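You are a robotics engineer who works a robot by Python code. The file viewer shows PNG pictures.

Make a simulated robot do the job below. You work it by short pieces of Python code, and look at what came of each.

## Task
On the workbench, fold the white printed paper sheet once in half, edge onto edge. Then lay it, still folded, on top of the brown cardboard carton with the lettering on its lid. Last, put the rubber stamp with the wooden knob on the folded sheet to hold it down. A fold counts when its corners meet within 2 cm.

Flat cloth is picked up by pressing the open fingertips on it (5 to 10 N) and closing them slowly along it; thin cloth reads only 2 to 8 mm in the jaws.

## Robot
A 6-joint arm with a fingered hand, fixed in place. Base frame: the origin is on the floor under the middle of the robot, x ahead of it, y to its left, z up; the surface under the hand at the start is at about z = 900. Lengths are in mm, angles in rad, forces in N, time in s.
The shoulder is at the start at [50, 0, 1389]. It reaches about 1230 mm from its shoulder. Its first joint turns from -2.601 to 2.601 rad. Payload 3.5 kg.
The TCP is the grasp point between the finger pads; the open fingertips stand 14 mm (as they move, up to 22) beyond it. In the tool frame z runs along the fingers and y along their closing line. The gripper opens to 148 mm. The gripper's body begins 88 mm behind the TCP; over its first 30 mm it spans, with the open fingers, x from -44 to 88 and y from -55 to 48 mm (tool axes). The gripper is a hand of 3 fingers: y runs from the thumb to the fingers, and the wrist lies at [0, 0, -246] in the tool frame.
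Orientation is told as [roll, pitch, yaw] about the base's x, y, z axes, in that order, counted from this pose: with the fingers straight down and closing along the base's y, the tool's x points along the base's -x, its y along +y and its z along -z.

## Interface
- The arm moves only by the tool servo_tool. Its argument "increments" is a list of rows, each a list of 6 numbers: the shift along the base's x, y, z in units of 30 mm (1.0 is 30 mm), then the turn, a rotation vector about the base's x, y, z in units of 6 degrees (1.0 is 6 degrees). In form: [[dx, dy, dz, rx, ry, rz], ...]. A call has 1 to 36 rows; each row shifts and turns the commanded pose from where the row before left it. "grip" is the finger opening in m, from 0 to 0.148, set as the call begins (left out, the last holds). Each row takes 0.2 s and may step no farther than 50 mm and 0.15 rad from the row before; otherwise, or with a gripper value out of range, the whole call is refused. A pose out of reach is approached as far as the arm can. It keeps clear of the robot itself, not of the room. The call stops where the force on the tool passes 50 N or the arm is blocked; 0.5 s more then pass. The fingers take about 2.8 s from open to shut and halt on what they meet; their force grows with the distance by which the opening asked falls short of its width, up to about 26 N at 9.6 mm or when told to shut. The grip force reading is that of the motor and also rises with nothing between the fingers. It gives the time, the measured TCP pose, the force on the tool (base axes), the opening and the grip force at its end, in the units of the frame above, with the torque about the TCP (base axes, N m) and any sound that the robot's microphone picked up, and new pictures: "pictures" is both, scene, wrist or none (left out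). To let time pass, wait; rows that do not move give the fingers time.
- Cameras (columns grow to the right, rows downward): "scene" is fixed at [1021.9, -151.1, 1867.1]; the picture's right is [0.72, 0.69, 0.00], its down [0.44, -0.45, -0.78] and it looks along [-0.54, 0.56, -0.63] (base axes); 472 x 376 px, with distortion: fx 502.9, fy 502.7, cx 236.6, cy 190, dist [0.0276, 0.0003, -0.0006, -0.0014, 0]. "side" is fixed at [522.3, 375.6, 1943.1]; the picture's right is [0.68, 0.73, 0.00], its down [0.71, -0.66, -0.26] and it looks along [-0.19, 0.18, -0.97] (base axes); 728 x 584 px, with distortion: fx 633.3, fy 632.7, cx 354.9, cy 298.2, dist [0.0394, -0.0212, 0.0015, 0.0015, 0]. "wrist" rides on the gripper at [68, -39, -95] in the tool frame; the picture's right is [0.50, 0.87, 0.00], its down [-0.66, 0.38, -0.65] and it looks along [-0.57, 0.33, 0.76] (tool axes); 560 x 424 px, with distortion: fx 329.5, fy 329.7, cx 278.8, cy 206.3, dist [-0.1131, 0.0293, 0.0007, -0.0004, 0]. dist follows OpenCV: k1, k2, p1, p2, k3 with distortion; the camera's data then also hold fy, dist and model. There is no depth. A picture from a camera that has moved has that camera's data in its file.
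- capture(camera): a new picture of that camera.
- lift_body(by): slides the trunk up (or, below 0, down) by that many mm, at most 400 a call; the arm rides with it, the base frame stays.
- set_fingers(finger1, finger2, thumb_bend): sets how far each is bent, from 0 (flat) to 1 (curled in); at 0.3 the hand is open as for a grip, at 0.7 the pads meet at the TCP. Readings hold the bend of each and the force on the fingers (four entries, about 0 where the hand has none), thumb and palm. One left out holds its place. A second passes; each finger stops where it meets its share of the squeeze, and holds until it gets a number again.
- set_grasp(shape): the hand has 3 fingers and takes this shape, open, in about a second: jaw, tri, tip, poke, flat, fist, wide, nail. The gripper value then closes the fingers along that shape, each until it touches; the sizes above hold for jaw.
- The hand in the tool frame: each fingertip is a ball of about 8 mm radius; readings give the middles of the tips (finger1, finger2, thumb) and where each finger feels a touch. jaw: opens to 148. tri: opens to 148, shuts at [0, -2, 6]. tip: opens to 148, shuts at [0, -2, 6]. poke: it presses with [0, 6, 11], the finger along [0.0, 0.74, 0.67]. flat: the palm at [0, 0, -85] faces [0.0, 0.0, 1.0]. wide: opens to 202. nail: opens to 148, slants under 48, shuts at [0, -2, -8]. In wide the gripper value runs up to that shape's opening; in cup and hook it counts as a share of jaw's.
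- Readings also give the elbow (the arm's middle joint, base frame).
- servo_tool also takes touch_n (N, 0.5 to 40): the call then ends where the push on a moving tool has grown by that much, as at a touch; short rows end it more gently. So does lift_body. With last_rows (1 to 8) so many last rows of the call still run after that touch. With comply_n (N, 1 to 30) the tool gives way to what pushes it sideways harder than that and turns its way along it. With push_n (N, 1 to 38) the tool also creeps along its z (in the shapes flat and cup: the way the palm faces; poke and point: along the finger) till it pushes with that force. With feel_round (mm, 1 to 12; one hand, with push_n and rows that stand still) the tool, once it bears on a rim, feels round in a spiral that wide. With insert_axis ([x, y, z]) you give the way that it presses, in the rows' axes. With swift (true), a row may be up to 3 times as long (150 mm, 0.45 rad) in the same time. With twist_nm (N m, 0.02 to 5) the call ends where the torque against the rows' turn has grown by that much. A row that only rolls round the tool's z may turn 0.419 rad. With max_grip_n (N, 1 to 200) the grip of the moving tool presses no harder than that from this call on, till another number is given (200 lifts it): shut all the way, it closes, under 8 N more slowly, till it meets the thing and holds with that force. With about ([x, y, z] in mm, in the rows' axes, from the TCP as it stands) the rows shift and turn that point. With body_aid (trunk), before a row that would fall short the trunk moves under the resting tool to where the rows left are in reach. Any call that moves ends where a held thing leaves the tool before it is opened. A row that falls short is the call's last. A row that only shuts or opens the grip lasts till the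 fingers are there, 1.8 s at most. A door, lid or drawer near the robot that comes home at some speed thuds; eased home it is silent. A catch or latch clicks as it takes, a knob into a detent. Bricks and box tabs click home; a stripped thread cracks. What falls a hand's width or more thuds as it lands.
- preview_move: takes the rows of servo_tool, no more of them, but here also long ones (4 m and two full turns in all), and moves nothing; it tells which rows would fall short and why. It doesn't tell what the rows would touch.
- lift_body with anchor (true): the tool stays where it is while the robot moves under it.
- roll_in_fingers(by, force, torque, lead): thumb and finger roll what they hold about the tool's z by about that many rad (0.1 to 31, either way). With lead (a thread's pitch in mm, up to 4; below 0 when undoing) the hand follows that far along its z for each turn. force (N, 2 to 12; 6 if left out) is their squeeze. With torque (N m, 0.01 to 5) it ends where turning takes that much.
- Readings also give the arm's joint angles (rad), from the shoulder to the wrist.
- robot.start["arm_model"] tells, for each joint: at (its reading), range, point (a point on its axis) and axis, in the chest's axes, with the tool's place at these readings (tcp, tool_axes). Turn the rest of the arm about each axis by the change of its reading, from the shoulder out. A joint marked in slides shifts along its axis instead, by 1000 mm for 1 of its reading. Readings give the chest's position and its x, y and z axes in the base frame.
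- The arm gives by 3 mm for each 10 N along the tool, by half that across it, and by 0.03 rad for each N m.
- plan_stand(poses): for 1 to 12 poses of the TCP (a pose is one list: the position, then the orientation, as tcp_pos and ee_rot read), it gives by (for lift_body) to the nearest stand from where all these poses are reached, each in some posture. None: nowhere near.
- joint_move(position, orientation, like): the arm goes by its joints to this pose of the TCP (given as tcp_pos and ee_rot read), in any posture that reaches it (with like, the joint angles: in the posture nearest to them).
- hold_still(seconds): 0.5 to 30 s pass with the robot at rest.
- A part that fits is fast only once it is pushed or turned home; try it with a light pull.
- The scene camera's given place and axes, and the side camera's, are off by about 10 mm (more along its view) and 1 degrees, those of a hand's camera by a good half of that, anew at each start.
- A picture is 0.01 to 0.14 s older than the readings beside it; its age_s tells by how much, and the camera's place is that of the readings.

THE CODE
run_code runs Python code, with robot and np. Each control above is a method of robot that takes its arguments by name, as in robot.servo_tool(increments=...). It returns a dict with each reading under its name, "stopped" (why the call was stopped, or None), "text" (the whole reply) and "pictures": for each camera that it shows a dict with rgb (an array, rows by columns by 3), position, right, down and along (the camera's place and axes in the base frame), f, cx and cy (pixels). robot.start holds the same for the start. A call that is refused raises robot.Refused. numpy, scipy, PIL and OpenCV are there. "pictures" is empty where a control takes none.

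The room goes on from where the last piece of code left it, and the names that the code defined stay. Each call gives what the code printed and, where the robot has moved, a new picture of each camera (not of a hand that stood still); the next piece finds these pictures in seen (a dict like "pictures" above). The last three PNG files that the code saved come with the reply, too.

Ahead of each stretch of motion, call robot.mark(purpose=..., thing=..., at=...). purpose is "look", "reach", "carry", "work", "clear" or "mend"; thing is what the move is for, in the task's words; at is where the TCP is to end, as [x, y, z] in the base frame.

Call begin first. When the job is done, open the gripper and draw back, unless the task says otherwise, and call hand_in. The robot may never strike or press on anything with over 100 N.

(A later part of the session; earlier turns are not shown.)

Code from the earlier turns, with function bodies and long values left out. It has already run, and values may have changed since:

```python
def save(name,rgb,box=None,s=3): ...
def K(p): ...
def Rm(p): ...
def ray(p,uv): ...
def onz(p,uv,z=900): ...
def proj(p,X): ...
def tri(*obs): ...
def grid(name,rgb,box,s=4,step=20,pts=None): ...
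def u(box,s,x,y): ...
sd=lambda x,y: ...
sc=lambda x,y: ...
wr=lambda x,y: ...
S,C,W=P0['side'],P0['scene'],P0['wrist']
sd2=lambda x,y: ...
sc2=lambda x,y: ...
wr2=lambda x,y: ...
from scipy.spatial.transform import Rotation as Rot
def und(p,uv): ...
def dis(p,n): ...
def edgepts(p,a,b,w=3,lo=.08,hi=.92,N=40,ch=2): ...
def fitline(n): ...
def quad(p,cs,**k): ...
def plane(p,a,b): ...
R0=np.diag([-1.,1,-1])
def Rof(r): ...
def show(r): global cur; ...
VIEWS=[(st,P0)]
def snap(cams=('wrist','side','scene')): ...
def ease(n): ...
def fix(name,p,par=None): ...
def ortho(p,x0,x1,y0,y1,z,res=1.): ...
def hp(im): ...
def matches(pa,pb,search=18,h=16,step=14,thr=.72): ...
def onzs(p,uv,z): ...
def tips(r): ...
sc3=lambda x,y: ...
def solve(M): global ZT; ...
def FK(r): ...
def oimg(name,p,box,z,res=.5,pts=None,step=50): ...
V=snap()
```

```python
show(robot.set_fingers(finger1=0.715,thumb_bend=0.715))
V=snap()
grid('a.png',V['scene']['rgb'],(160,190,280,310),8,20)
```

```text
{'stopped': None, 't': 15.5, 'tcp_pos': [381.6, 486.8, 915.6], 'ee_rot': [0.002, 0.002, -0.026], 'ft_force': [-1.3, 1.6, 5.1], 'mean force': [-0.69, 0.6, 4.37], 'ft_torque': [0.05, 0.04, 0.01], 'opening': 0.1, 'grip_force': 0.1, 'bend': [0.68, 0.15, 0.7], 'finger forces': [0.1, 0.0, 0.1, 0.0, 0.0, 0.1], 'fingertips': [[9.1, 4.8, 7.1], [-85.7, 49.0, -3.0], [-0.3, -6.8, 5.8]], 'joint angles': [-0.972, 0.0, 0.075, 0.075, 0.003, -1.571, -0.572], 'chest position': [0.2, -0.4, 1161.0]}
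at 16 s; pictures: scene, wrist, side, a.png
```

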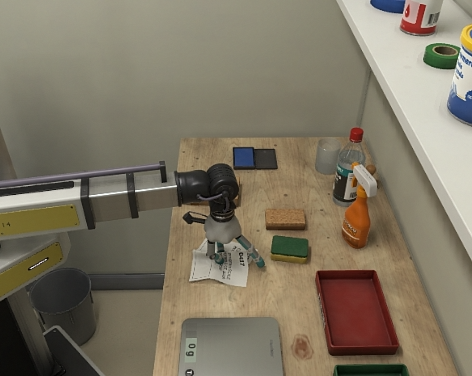

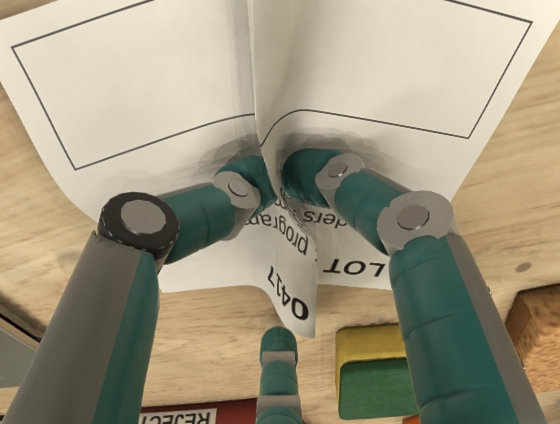

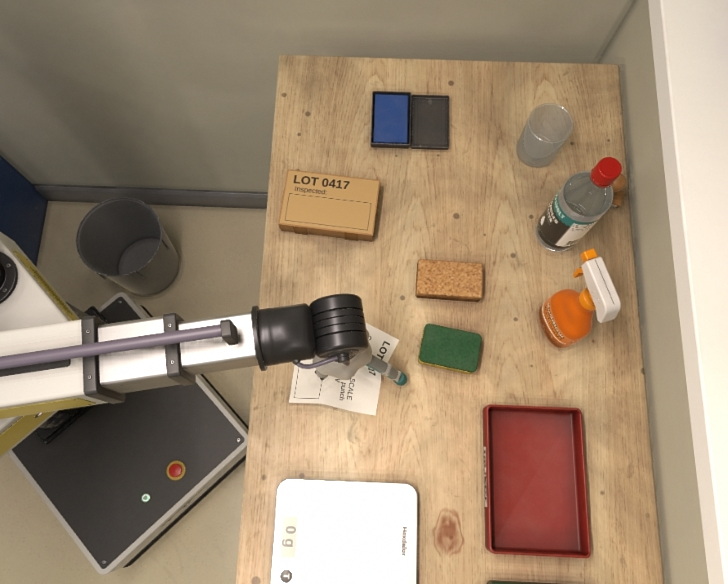

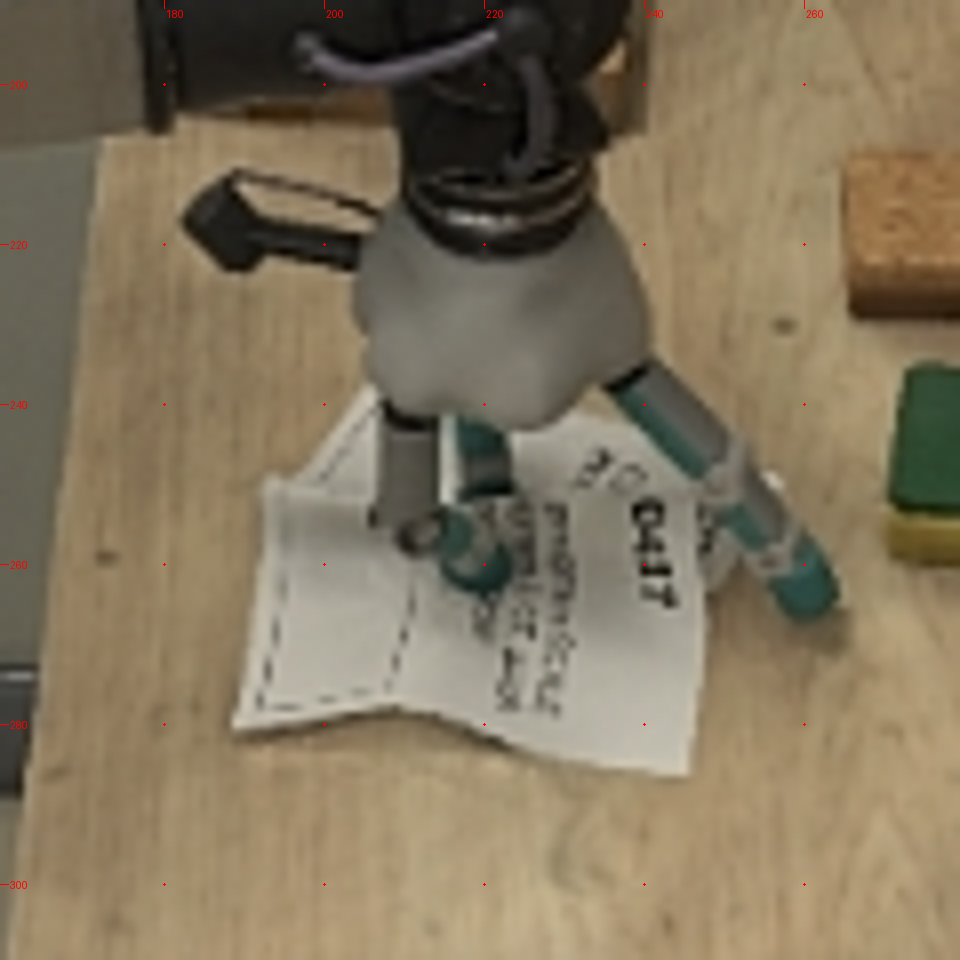

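```python
robot.mark(purpose='work',thing='white printed paper sheet',at=[382,487,1010])
show(robot.lift_body(by=60))
V=snap()
grid('a.png',V['scene']['rgb'],(160,170,290,310),7,20)
grid('b.png',V['side']['rgb'],(240,270,440,450),5,20)
```

```text
{'stopped': None, 't': 16.8, 'tcp_pos': [380.3, 487.7, 974.9], 'ee_rot': [-0.001, 0.001, -0.025], 'ft_force': [-0.7, 0.7, -0.5], 'ft_torque': [-0.02, 0.04, 0.0], 'opening': 0.0, 'grip_force': 0.2, 'bend': [0.68, 0.15, 0.7], 'finger forces': [0.0, 0.1, 0.0, 0.1, 0.0, 0.0], 'fingertips': [[9.1, 4.8, 7.1], [-85.7, 49.0, -3.0], [-0.3, -6.8, 5.8]], 'joint angles': [-0.974, 0.0, 0.075, 0.075, 0.0, -1.571, -0.571], 'chest position': [0.1, 0.5, 1221.7]}
at 17 s; pictures: scene, wrist, side, a.png, b.png
```

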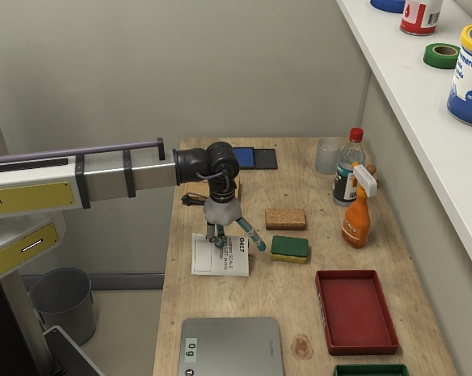

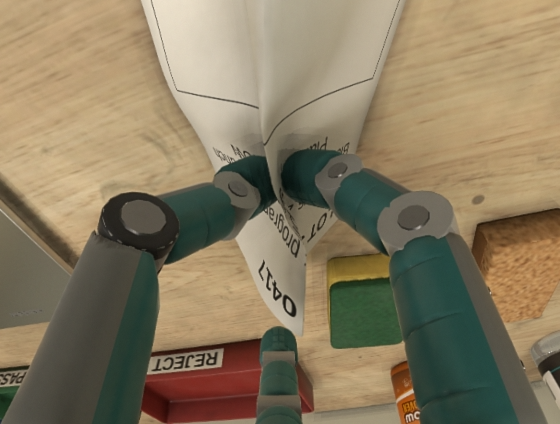

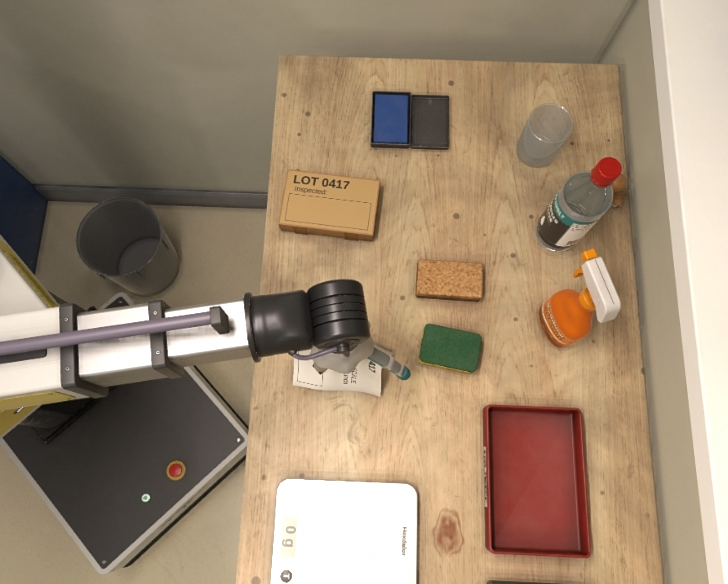

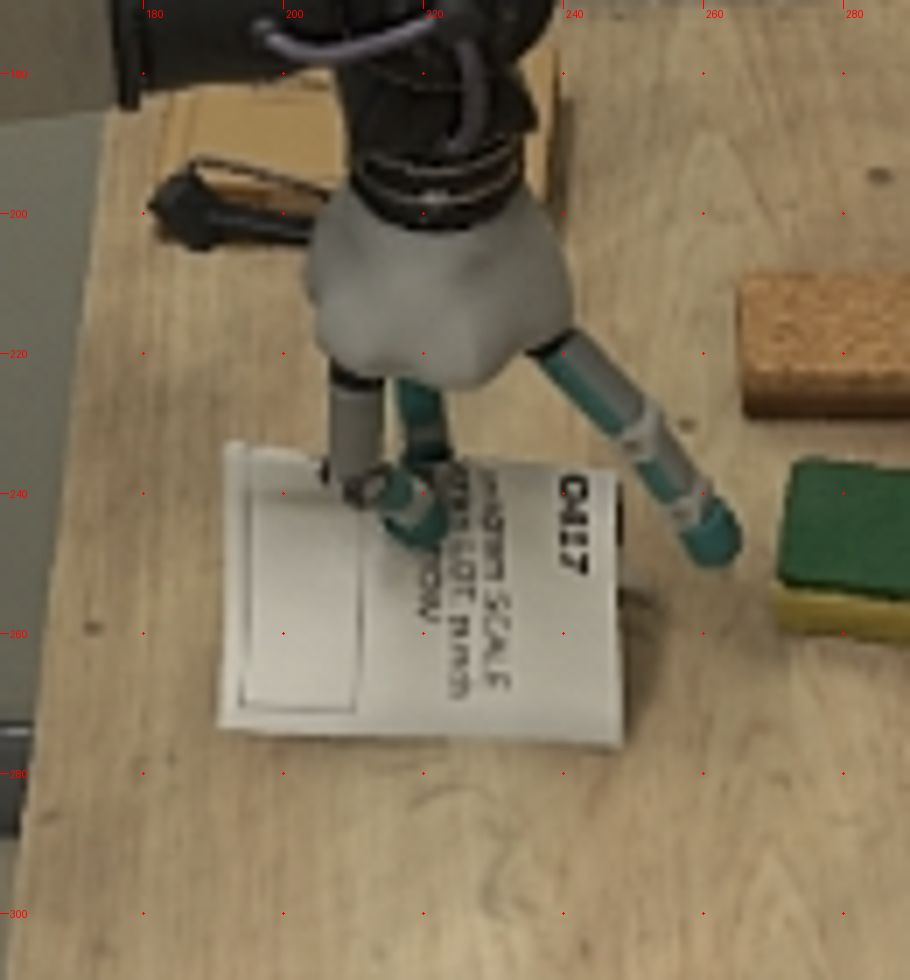

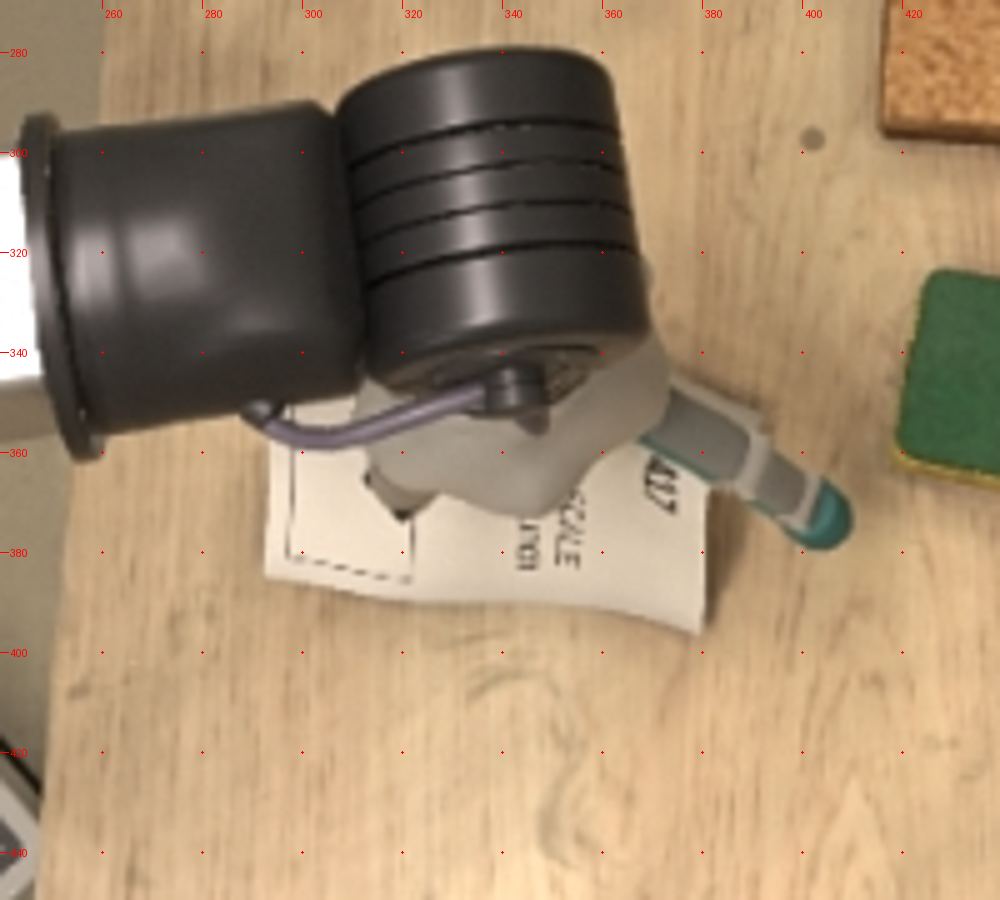

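```python
Sf=fix('side',VIEWS[2][1]['side']); Cf=fix('scene',C)
e=onzs(Sf,np.r_[edgepts(Sf,(279,57),(268,190),w=4,ch=0),edgepts(Sf,(247,430),(237,580),w=4,ch=0)],900); l=fitline(e[:,:2]); print(l)
NV=np.r_[l[:2]*np.sign(l[0]),0]; TV=np.array([-NV[1],NV[0],0]); SH=np.array([50.,0,0])
print('n dir',np.degrees(np.arctan2(NV[1],NV[0])))
def nt(X): X=np.atleast_2d(X); return np.c_[(X-SH)@NV,(X-SH)@TV,X[:,2]].squeeze()
def xyz(n,t,z): return SH+n*NV+t*TV+np.array([0,0,z])
print('edge',nt(e)[[0,-1]])
qs=quad(Sf,[(288,170),(379,179),(373.5,234.5),(279.5,226)],w=2.5,ch=0)
qc=[sc(220,266),sc(541,281),sc(531,410),sc(193,396)]
CART=[]
for a,b in zip(qs,qc):
    X,e_=tri((Sf,a),(Cf,b)); CART.append(X); print(nt(X),e_)
CART=np.array(CART)
print('scale',nt(tri((Sf,(285,479)),(Cf,(188,318)))[0]),nt(onzs(Sf,[(285,479),(405,483)],920)))
print('cork',nt(onzs(Sf,[(417,260),(484,264),(482,299),(416,295)],930)))
print('sponge',nt(onzs(Sf,[(424,323),(482,333),(476,372),(418,362)],930)))
print('tcp',nt(cur['tcp_pos']),nt(tips(cur)))
sd3=lambda x,y:u((240,270),5,x,y); sc4=lambda x,y:u((160,170),7,x,y)
s_=fix('side',V['side']);c_=fix('scene',V['scene']);w_=fix('wrist',V['wrist'])
print('corners',nt(tri((s_,sd3(265,575)),(c_,sc4(217,728)))[0]),nt(tri((s_,sd3(704,636)),(c_,sc4(622,748)))[0]))
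print('ridge far',nt(tri((w_,(302,337)),(c_,sc4(620,468)))[0]))
grid('a.png',Sf['rgb'],(260,150,400,260),7,20,pts=qs)
```

```text
[ -0.7  -0.7 467.2]
n dir 44.29220486576144
edge [[ 431.1  681.6  900. ]
 [ 431.3 -202.7  900. ]]
[469.2 448.4 936.6] [0.9, 0.9]
[631.2 433.  937.6] [0.8, 0.8]
[622.8 332.2 936.1] [1.3, 1.3]
[460.6 346.2 934.9] [0.1, 0.1]
scale [498.2 -72.1 916.6] [[497.9 -72.1 920. ]
 [683.5 -71.2 920. ]]
cork [[698.3 291.6 930. ]
 [811.4 288.6 930. ]
 [806.8 226.8 930. ]
 [697.2 229.6 930. ]]
sponge [[710.8 181.9 930. ]
 [805.6 168.7 930. ]
 [794.6 103.9 930. ]
 [701.4 116.6 930. ]]
tcp [577.  118.4 974.9] [[574.1 128.3 967.8]
 [671.9  91.3 977.8]
 [572.3 113.5 969.1]]
corners [497.4  77.1 899.7] [643.   61.9 903.3]
ridge far [642.1 111.4 995.1]
at 17 s; pictures: a.png
```

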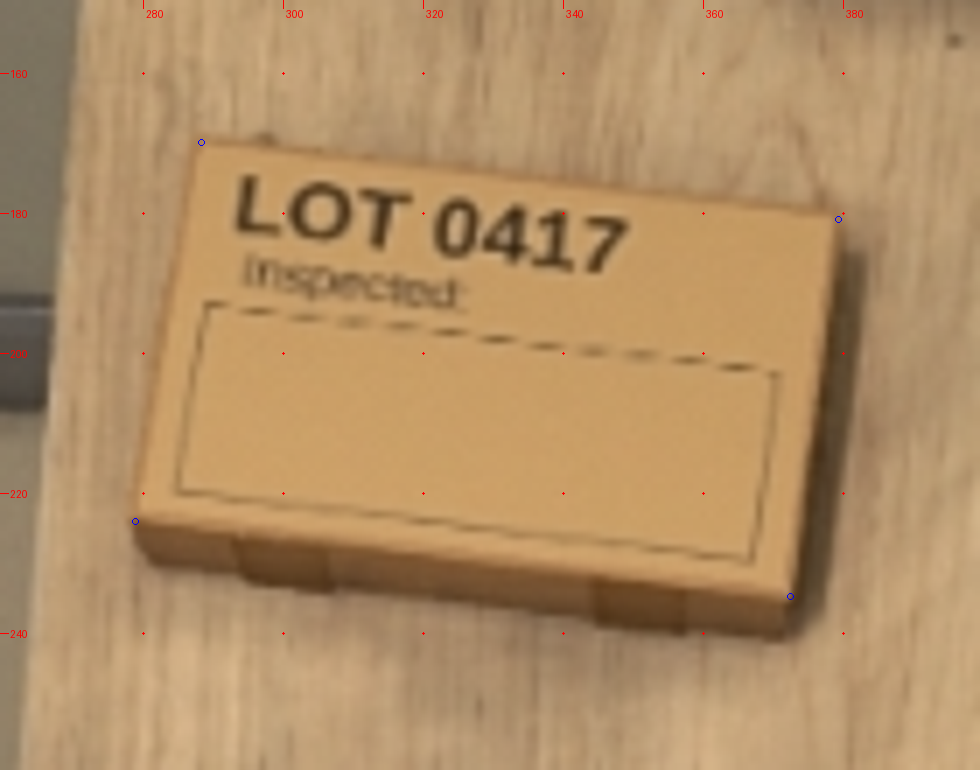

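```python
LW=245.6
def rows_for(poses,p0=None,Rp=None):
    # poses: list of (xy of a tool point, tool point, R); z follows from the fixed wrist height
    if p0 is None: p0,Rp=FK(cur)
    zw=p0[2]-LW*Rp[2,2]; rows=[]; p=p0.copy()
    for xy,pt,R in poses:
        q=np.r_[np.array(xy[:2])-(R@pt)[:2],zw+LW*R[2,2]]
        rows.append([*((q-p)/30),*(np.degrees(Rot.from_matrix(R@Rp.T).as_rotvec())/6)]); p=q;Rp=R
    return [[float(v) for v in r] for r in rows]
def rotv(ax,deg): return Rot.from_rotvec(np.array(ax)/np.linalg.norm(ax)*np.radians(deg)).as_matrix()
NF=rotv([0,0,1],-5.3)@NV; TF=rotv([0,0,1],-5.3)@TV
RV=Rot.from_euler('z',-0.025).as_matrix()@R0   # upright hand as it holds the sheet now
PIN=np.array([4.4,-1,6.4])
def Rt(b): return rotv(NF,b)@RV
print((Rt(55)[:,2]@TF))
p0,Rc=FK(cur); a=p0+Rc@PIN; b=xyz(556,200,0)
s=np.cumsum(ease(14))
rows=rows_for([(a+(b-a)*k,PIN,Rt(55*k)) for k in s])
print(np.round(rows,2)); print(robot.preview_move(increments=rows)['text'])
```

```text
0.8191520442889919
[[-0.1  0.1  0.   0.3  0.2 -0. ]
 [-0.1  0.1  0.   0.4  0.3  0. ]
 [-0.1  0.1  0.1  0.5  0.4  0. ]
 [-0.2  0.1  0.1  0.6  0.4  0. ]
 [-0.2  0.1  0.2  0.6  0.5 -0. ]
 [-0.2  0.1  0.2  0.6  0.5  0. ]
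 [-0.2  0.1  0.3  0.7  0.5 -0. ]
 [-0.2  0.1  0.4  0.7  0.5 -0. ]
 [-0.2  0.1  0.4  0.6  0.5  0. ]
 [-0.2  0.1  0.4  0.6  0.5 -0. ]
 [-0.2  0.1  0.4  0.6  0.4 -0. ]
 [-0.1  0.1  0.4  0.5  0.4  0. ]
 [-0.1  0.1  0.3  0.4  0.3  0. ]
 [-0.1  0.1  0.2  0.3  0.2 -0. ]]
every row is in reach
fingertips at the last pose, as now bent (base frame): [[307.0, 535.0, 1085.0], [400.0, 579.0, 1067.0], [312.0, 527.0, 1073.0]]
at 17 s; pictures: scene, wrist, side
```

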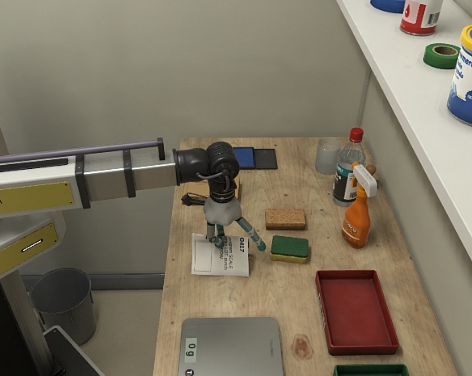

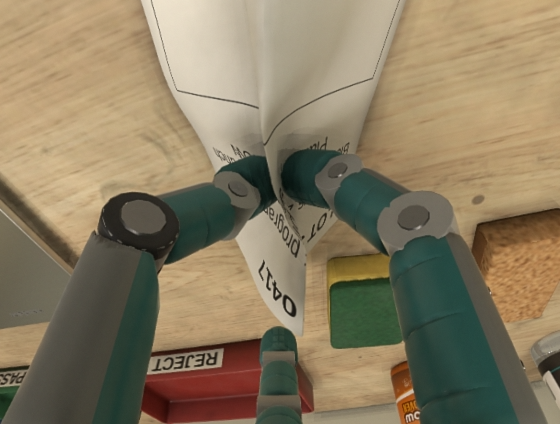

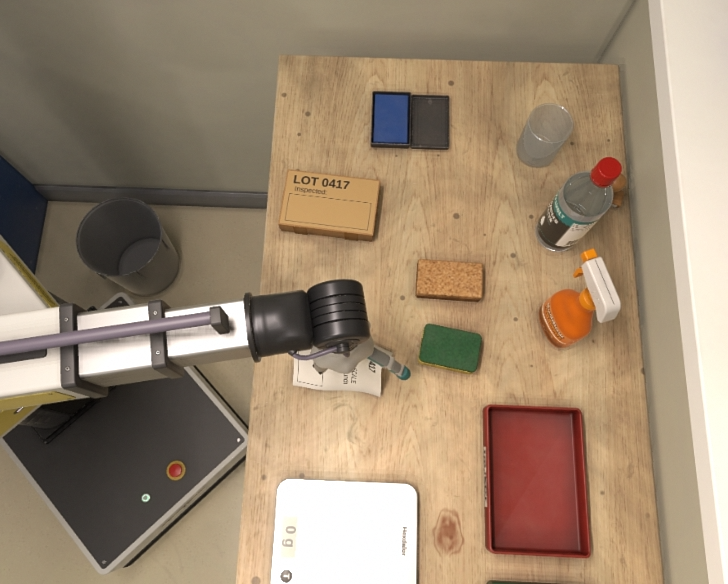

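```python
f=lambda k:(1-np.cos(np.radians(55*k)))/(1-np.cos(np.radians(55)))
rows=rows_for([(a+(b-a)*f(k),PIN,Rt(55*k)) for k in s])
robot.mark(purpose='work',thing='white printed paper sheet',at=[310,531,1080])
show(robot.servo_tool(increments=rows))
V=snap()
grid('a.png',V['scene']['rgb'],(140,130,300,290),6,20)
grid('b.png',V['side']['rgb'],(220,220,440,450),4,20)
```

```text
{'stopped': None, 't': 20.0, 'tcp_pos': [316.3, 529.4, 1081.0], 'ee_rot': [0.829, 0.566, 0.225], 'ft_force': [0.5, -0.8, 0.2], 'ft_torque': [-0.01, -0.01, -0.03], 'opening': 0.0, 'grip_force': 0.0, 'bend': [0.69, 0.15, 0.7], 'finger forces': [0.0, 0.0, 0.1, 0.0, 0.0, 0.0], 'fingertips': [[9.1, 4.8, 7.1], [-85.7, 49.0, -3.0], [-0.3, -6.8, 5.8]], 'joint angles': [-0.759, 0.0, 0.051, 0.051, 0.963, -1.508, -0.815], "joints allow a turn about the tool's z of": [3.84, -2.094], 'chest position': [-0.3, 0.6, 1221.7]}
at 20 s; pictures: scene, wrist, side, a.png, b.png
```

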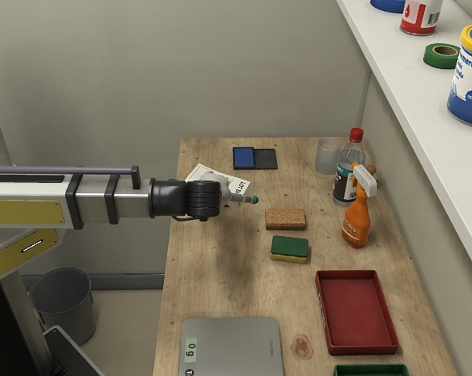

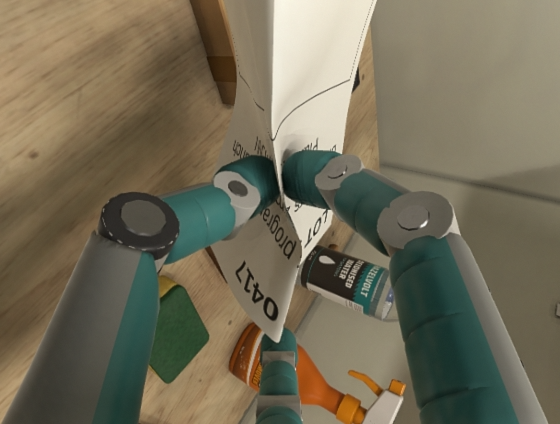

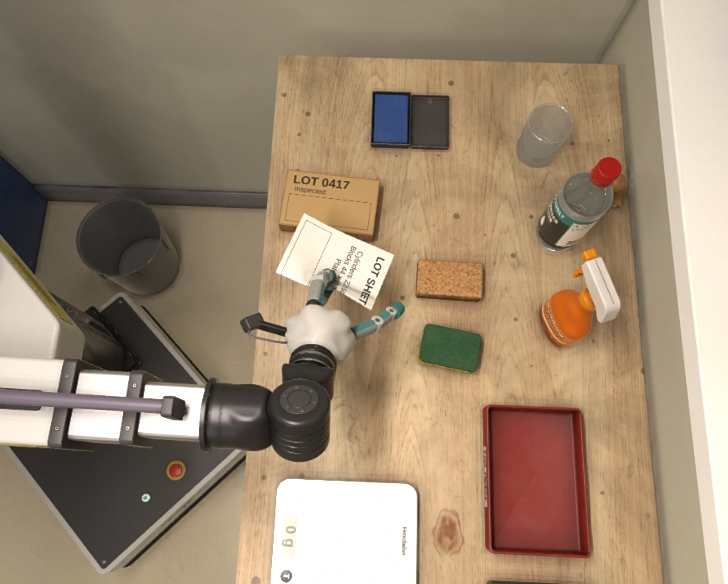

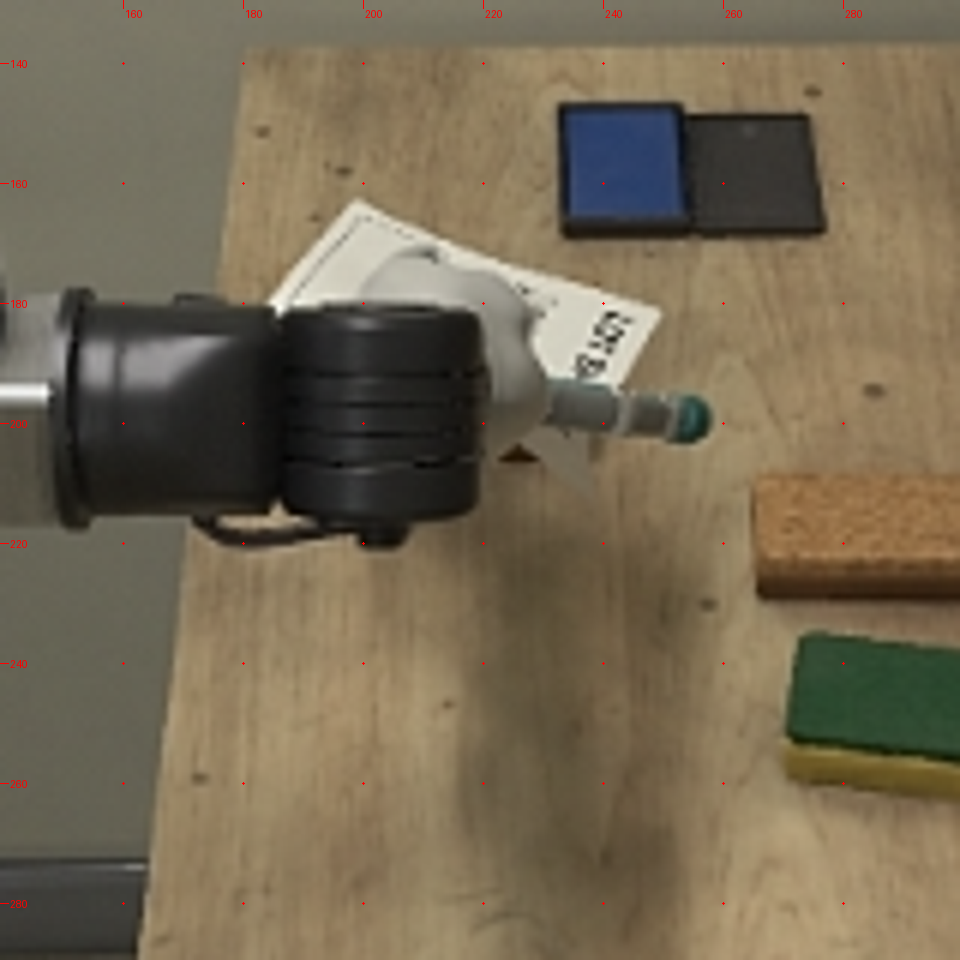

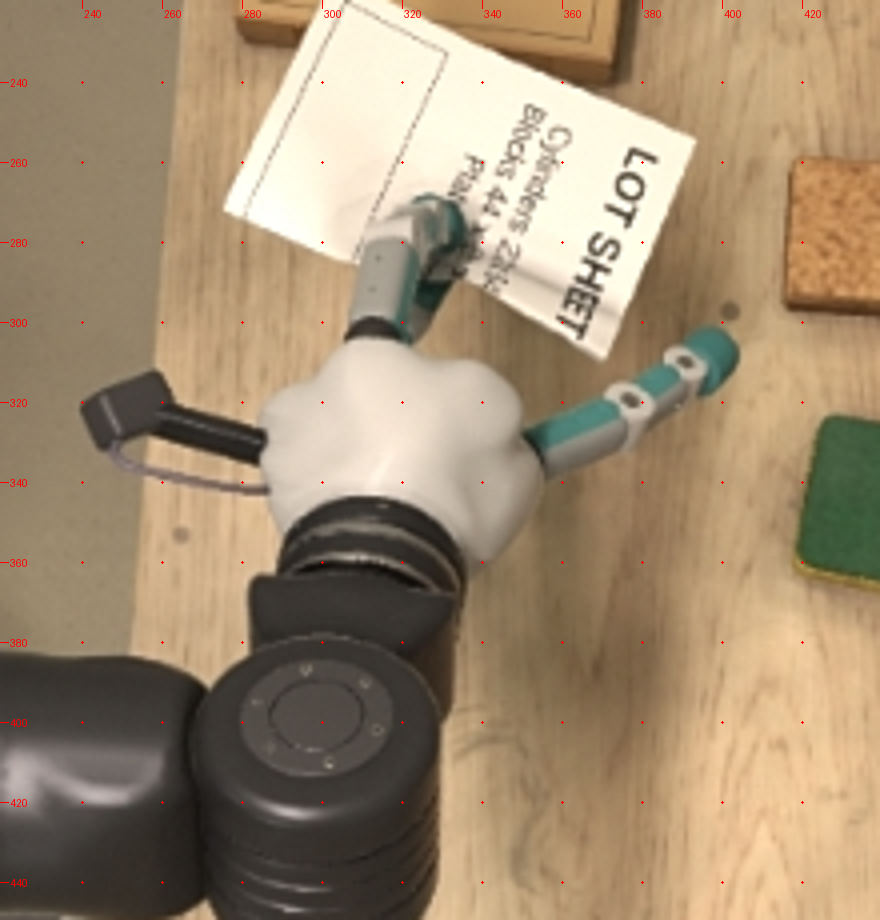

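```python
s_=fix('side',V['side']);c_=fix('scene',V['scene']);w_=fix('wrist',V['wrist'])
sd4=lambda x,y:u((220,220),4,x,y); sc5=lambda x,y:u((140,130),6,x,y)
for n,o in {'upper near':[(s_,(305,214.5)),(c_,sc5(357,199))],'upper far':[(s_,sd4(697,139)),(c_,sc5(662,309)),(w_,(331,225))],
 'ridge far':[(s_,sd4(605,360)),(w_,(277,341))],'lower far':[(c_,sc5(591,497)),(w_,(213,250))]}.items():
    X,e_=tri(*o); print(n,nt(X),e_)
print('pinch',nt(tips(cur)))
for z in (1090,1100,1110): print('ridge near',nt(onz(s_,sd4(223,209),z)))
grid('a.png',V['wrist']['rgb'],(160,0,420,360),3,20)
```

```text
upper near [ 518.1  300.2 1085.2] [0.5, 0.5]
upper far [ 651.2  253.9 1058.3] [0.8, 0.2, 0.7]
ridge far [ 619.1  161.6 1083.1] [1.5, 1.5]
lower far [ 620.8  188.8 1012.2] [4.6, 4.6]
pinch [[ 557.6  204.6 1084.8]
 [ 655.6  171.  1067.2]
 [ 556.3  195.1 1073.3]]
ridge near [ 482.1  208.6 1090. ]
ridge near [ 483.4  205.3 1100. ]
ridge near [ 484.8  202.  1110. ]
at 20 s; pictures: a.png
```

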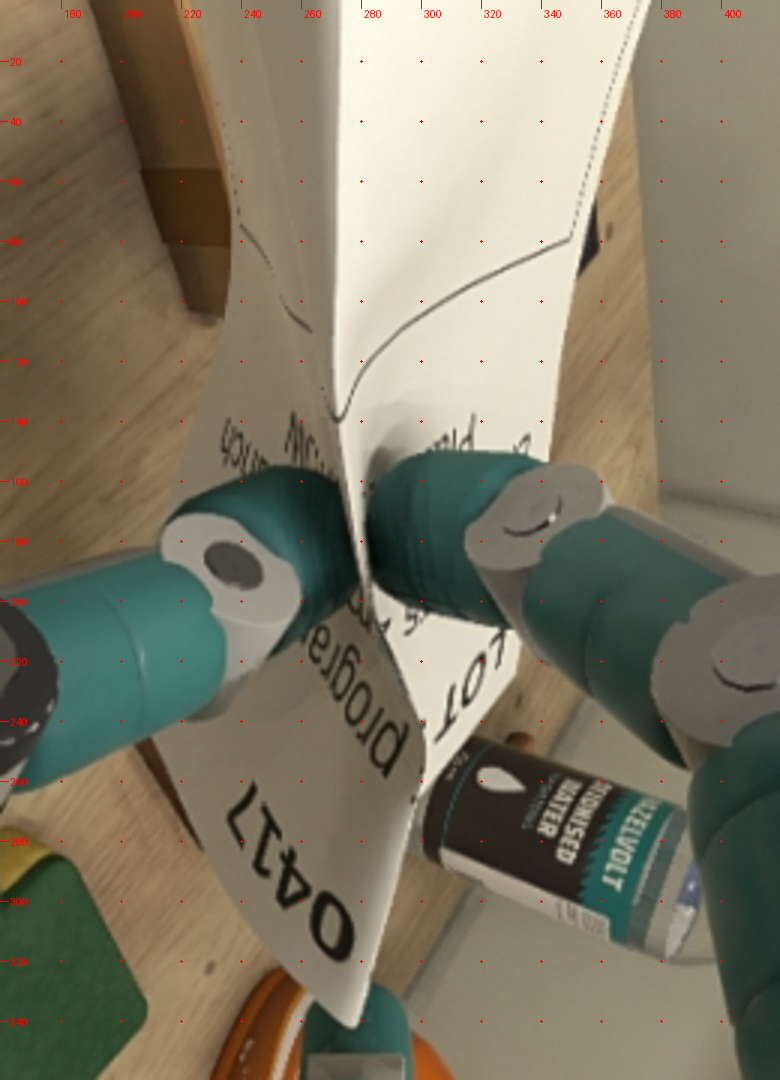

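```python
from scipy.interpolate import PchipInterpolator
robot.mark(purpose='work',thing='white printed paper sheet',at=[385,455,934])
show(robot.lift_body(by=-57))
key=np.array([[55,200],[50,208],[46,203],[43,187],[40,162],[36,137],[32,119],[27,104],[20,94]],float)
k=np.linspace(0,len(key)-1,21)[1:]; bt=PchipInterpolator(np.arange(len(key)),key)(k)
def Rt2(b,g=1.): return rotv([0,0,1],4*g)@rotv(NF,b)@rotv([0,0,1],10.4*g)@RV
poses=[(xyz(556-(200-t)*.03,t,0),PIN,Rt2(b,min(1,kk/2.5))) for (b,t),kk in zip(bt,k)]
rows=rows_for(poses); pv=robot.preview_move(increments=rows)['text']; print(pv)
assert 'every row' in pv
show(robot.servo_tool(increments=rows))
V=snap()
grid('a.png',V['scene']['rgb'],(150,170,290,310),7,20)
grid('b.png',V['side']['rgb'],(230,260,440,460),5,20)
```

```text
{'stopped': None, 't': 21.2, 'tcp_pos': [316.1, 528.5, 1022.7], 'ee_rot': [0.827, 0.566, 0.224], 'ft_force': [1.0, -0.2, -1.2], 'ft_torque': [0.02, 0.0, 0.01], 'opening': 0.0, 'grip_force': 0.1, 'bend': [0.69, 0.15, 0.7], 'finger forces': [0.0, 0.0, 0.0, 0.0, 0.0, 0.0], 'fingertips': [[9.1, 4.8, 7.1], [-85.7, 49.0, -3.0], [-0.3, -6.8, 5.8]], 'joint angles': [-0.759, 0.0, 0.051, 0.051, 0.96, -1.508, -0.815], 'chest position': [0.5, -1.1, 1163.6]}
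every row is in reach
fingertips at the last pose, as now bent (base frame): [[374.0, 458.0, 930.0], [459.0, 521.0, 937.0], [385.0, 449.0, 926.0]]
{'stopped': None, 't': 25.7, 'tcp_pos': [384.8, 453.8, 934.5], 'ee_rot': [0.309, 0.171, 0.256], 'ft_force': [0.4, 0.7, 0.1], 'ft_torque': [0.03, -0.02, -0.02], 'opening': 0.2, 'grip_force': 0.0, 'bend': [0.69, 0.15, 0.7], 'finger forces': [0.0, 0.0, 0.1, 0.0, 0.0, 0.0], 'fingertips': [[9.1, 4.8, 7.1], [-85.7, 49.0, -3.0], [-0.3, -6.8, 5.8]], 'joint angles': [-0.784, 0.0, 0.058, 0.058, 0.351, -1.557, -1.018], "joints allow a turn about the tool's z of": [4.014, -1.92], 'chest position': [-0.5, 1.0, 1165.6]}
at 26 s; pictures: scene, wrist, side, a.png, b.png
```

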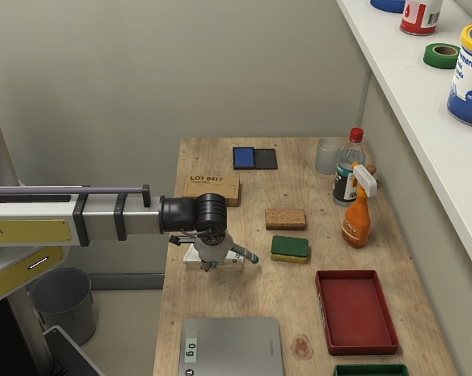

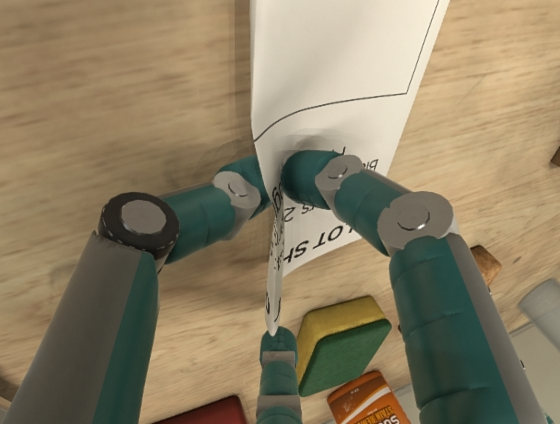

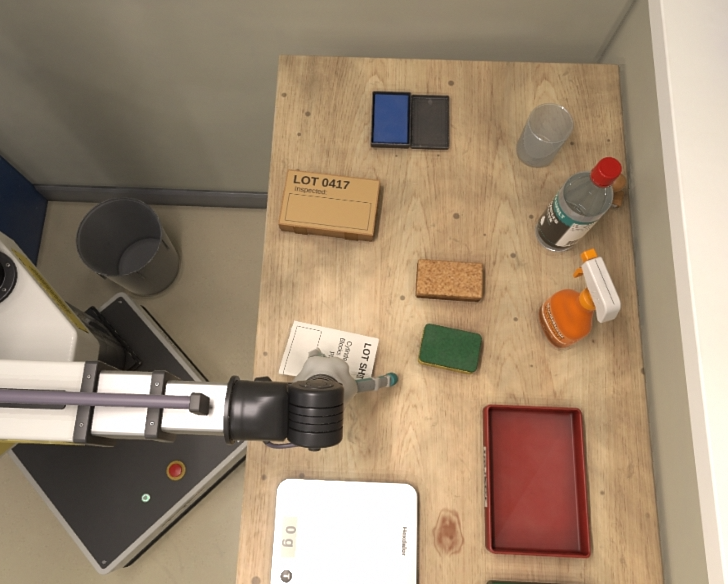

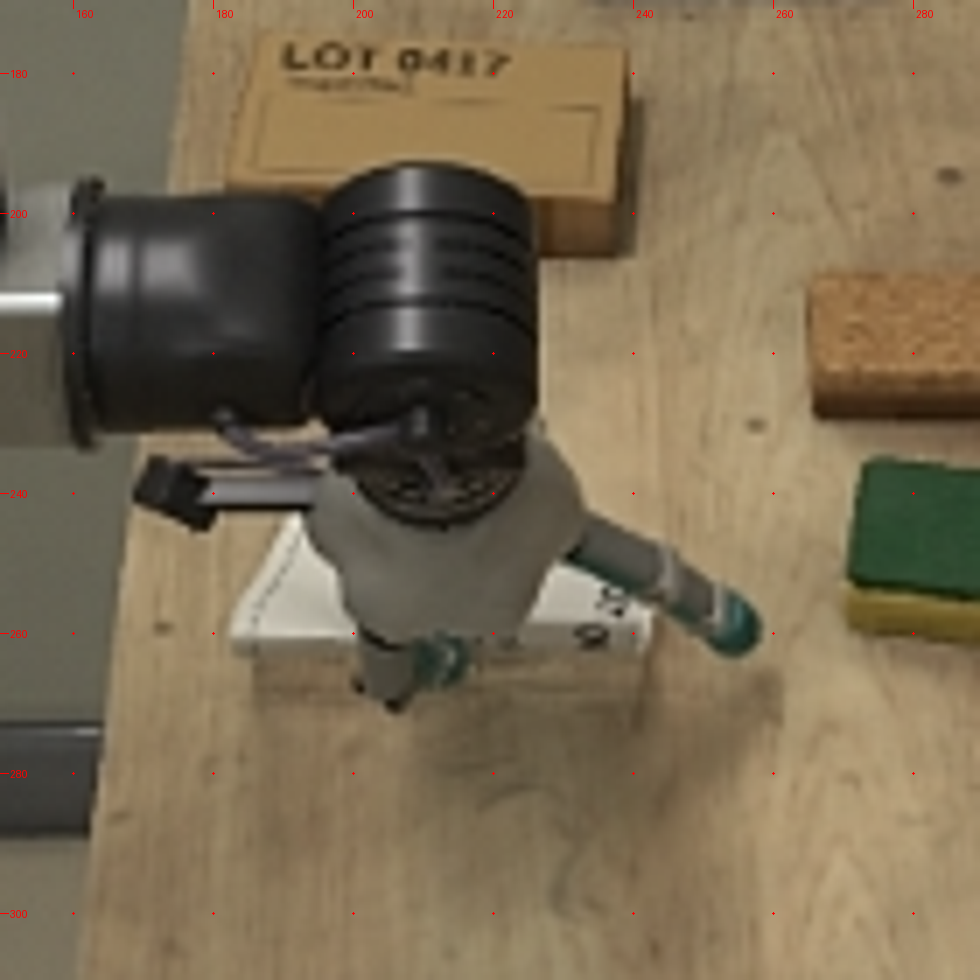

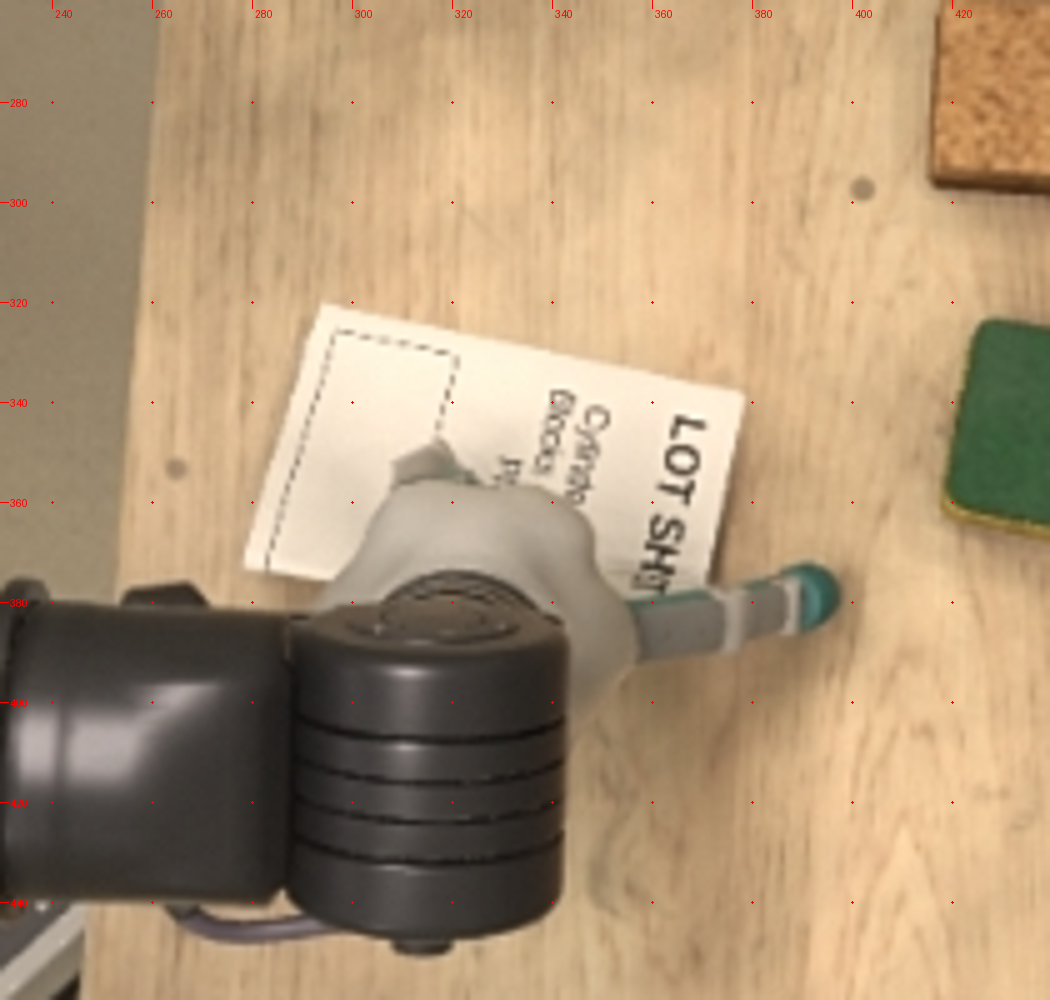

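```python
robot.mark(purpose='work',thing='white printed paper sheet',at=[385,454,934])
show(robot.set_fingers(thumb_bend=0.54))
V=snap()
grid('a.png',V['scene']['rgb'],(150,190,290,310),7,20)
grid('b.png',V['side']['rgb'],(230,290,440,460),5,20)
```

```text
{'stopped': None, 't': 26.8, 'tcp_pos': [384.6, 453.9, 934.6], 'ee_rot': [0.309, 0.171, 0.256], 'ft_force': [0.1, 0.3, 0.4], 'mean force': [0.21, -0.05, 0.11], 'ft_torque': [0.0, 0.01, 0.02], 'opening': 25.9, 'grip_force': 0.0, 'bend': [0.71, 0.15, 0.54], 'finger forces': [0.1, 0.1, 0.0, 0.1, 0.0, 0.0], 'fingertips': [[4.4, 2.9, 4.8], [-85.7, 49.0, -3.0], [0.1, -38.0, 6.1]], 'joint angles': [-0.784, 0.0, 0.058, 0.058, 0.351, -1.557, -1.016], 'chest position': [-0.5, 0.9, 1165.7]}
at 27 s; pictures: scene, wrist, side, a.png, b.png
```

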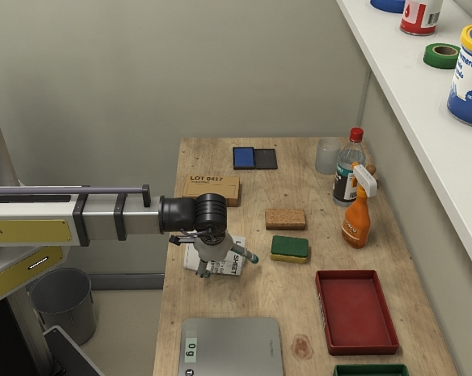

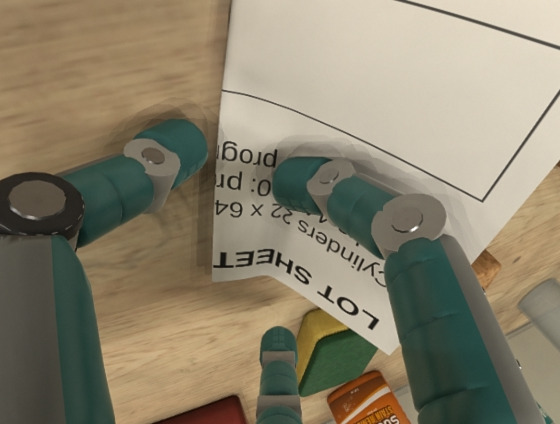

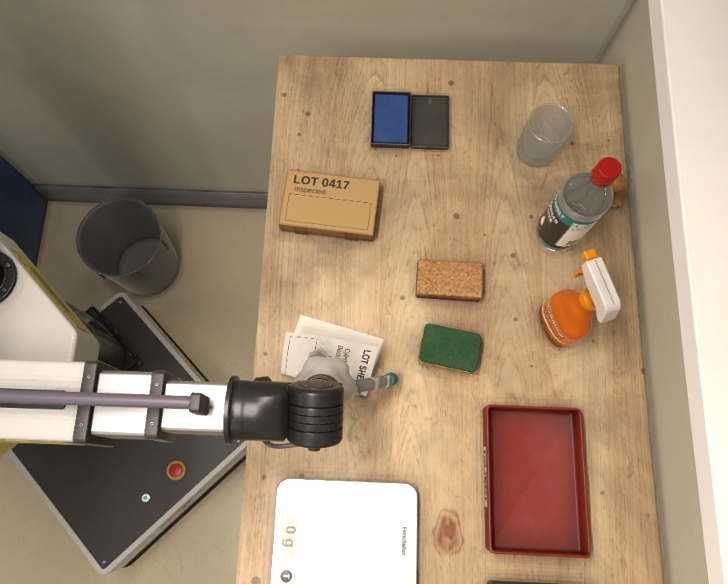

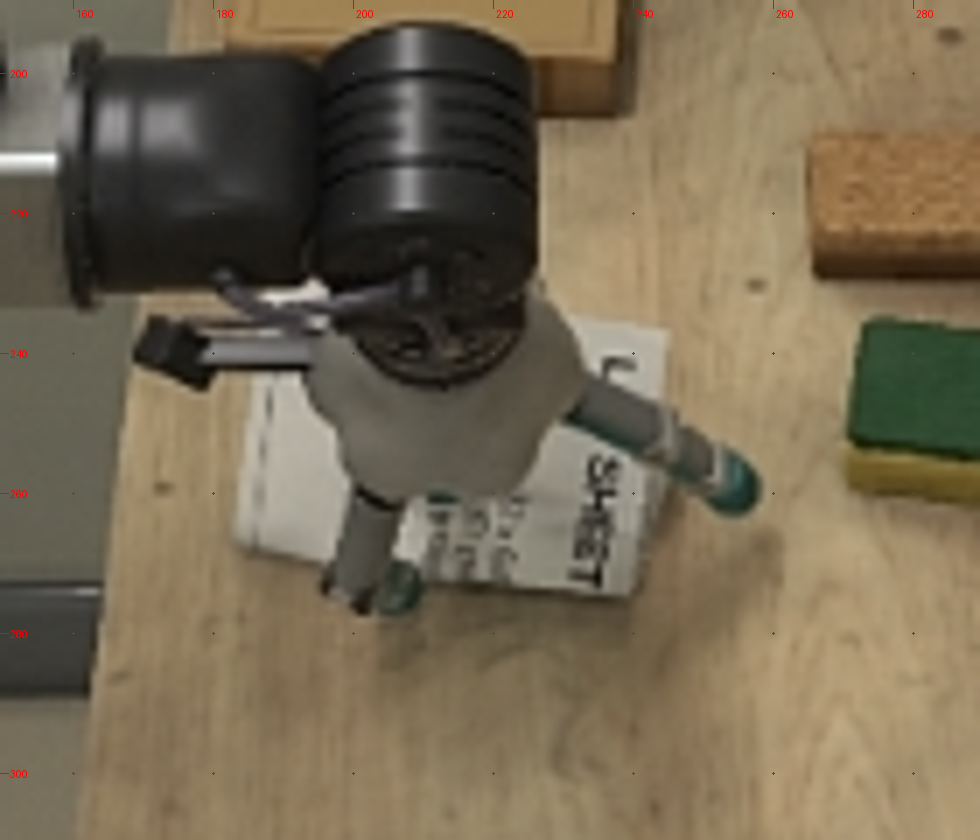

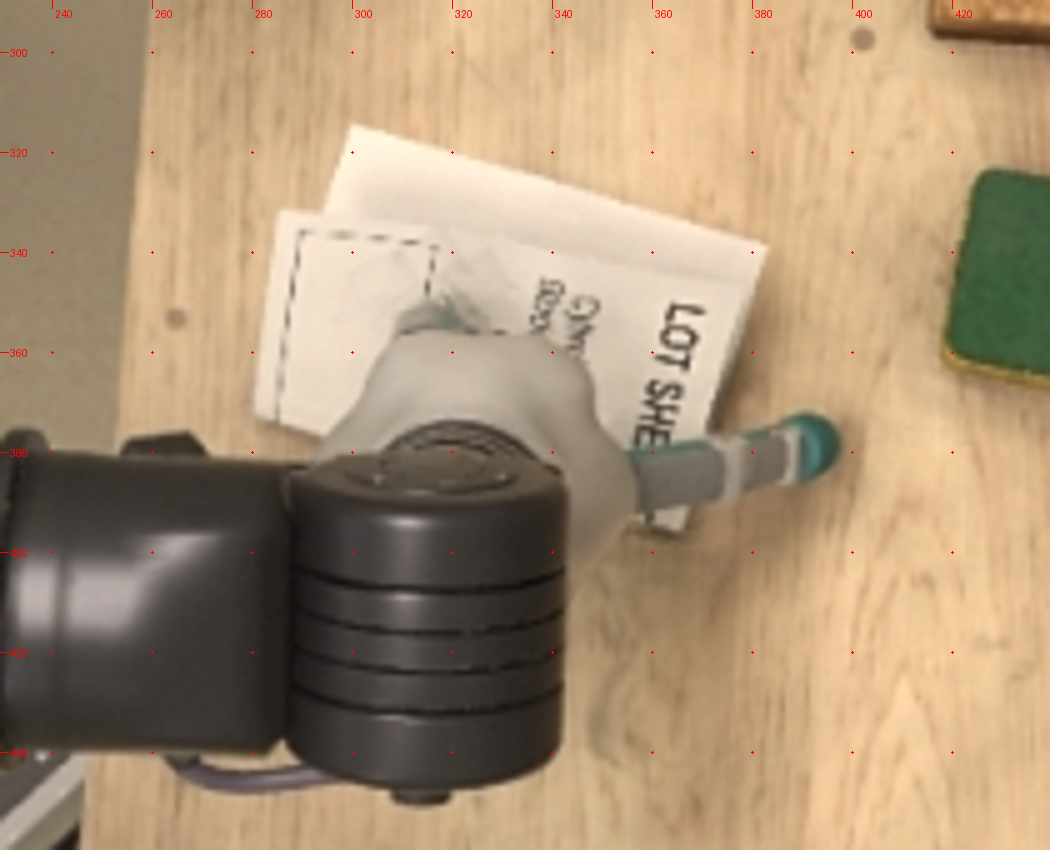

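```python
s_=fix('side',V['side']);c_=fix('scene',V['scene']);w_=fix('wrist',V['wrist'])
sd5=lambda x,y:u((230,290),5,x,y); sc6=lambda x,y:u((150,190),7,x,y)
for n,o in {'upper far':[(s_,sd5(731,281)),(c_,sc6(668,330)),(w_,(389,353))],
 'fold far':[(s_,sd5(683,532)),(c_,sc6(631,597)),(w_,(213,281))],'fold near':[(s_,sd5(255,414)),(c_,sc6(233,545))]}.items():
    X,e_=tri(*o); print(n,nt(X),e_)
print('lower',nt(onzs(s_,[sd5(351,124),sd5(769,245)],901)))
for z in (950,970,990): print('upper near',nt(onz(s_,sd5(279,210),z)))
print('tips',nt(tips(cur)))
grid('a.png',V['wrist']['rgb'],(170,60,560,380),3,20)
```

```text
upper far [633.3 131.5 974. ] [2.3, 2.3, 0.6]
fold far [620.3  61.7 910.2] [0.8, 0.7, 0.5]
fold near [476.7  96.2 902. ] [0.4, 0.4]
lower [[502.7 196.5 901. ]
 [645.7 159.8 901. ]]
upper near [485.9 154.5 950. ]
upper near [488.3 149.9 970. ]
upper near [490.6 145.3 990. ]
tips [[554.2  97.4 931.7]
 [655.1  87.8 937.5]
 [536.8  62.9 917.5]]
at 27 s; pictures: a.png
```

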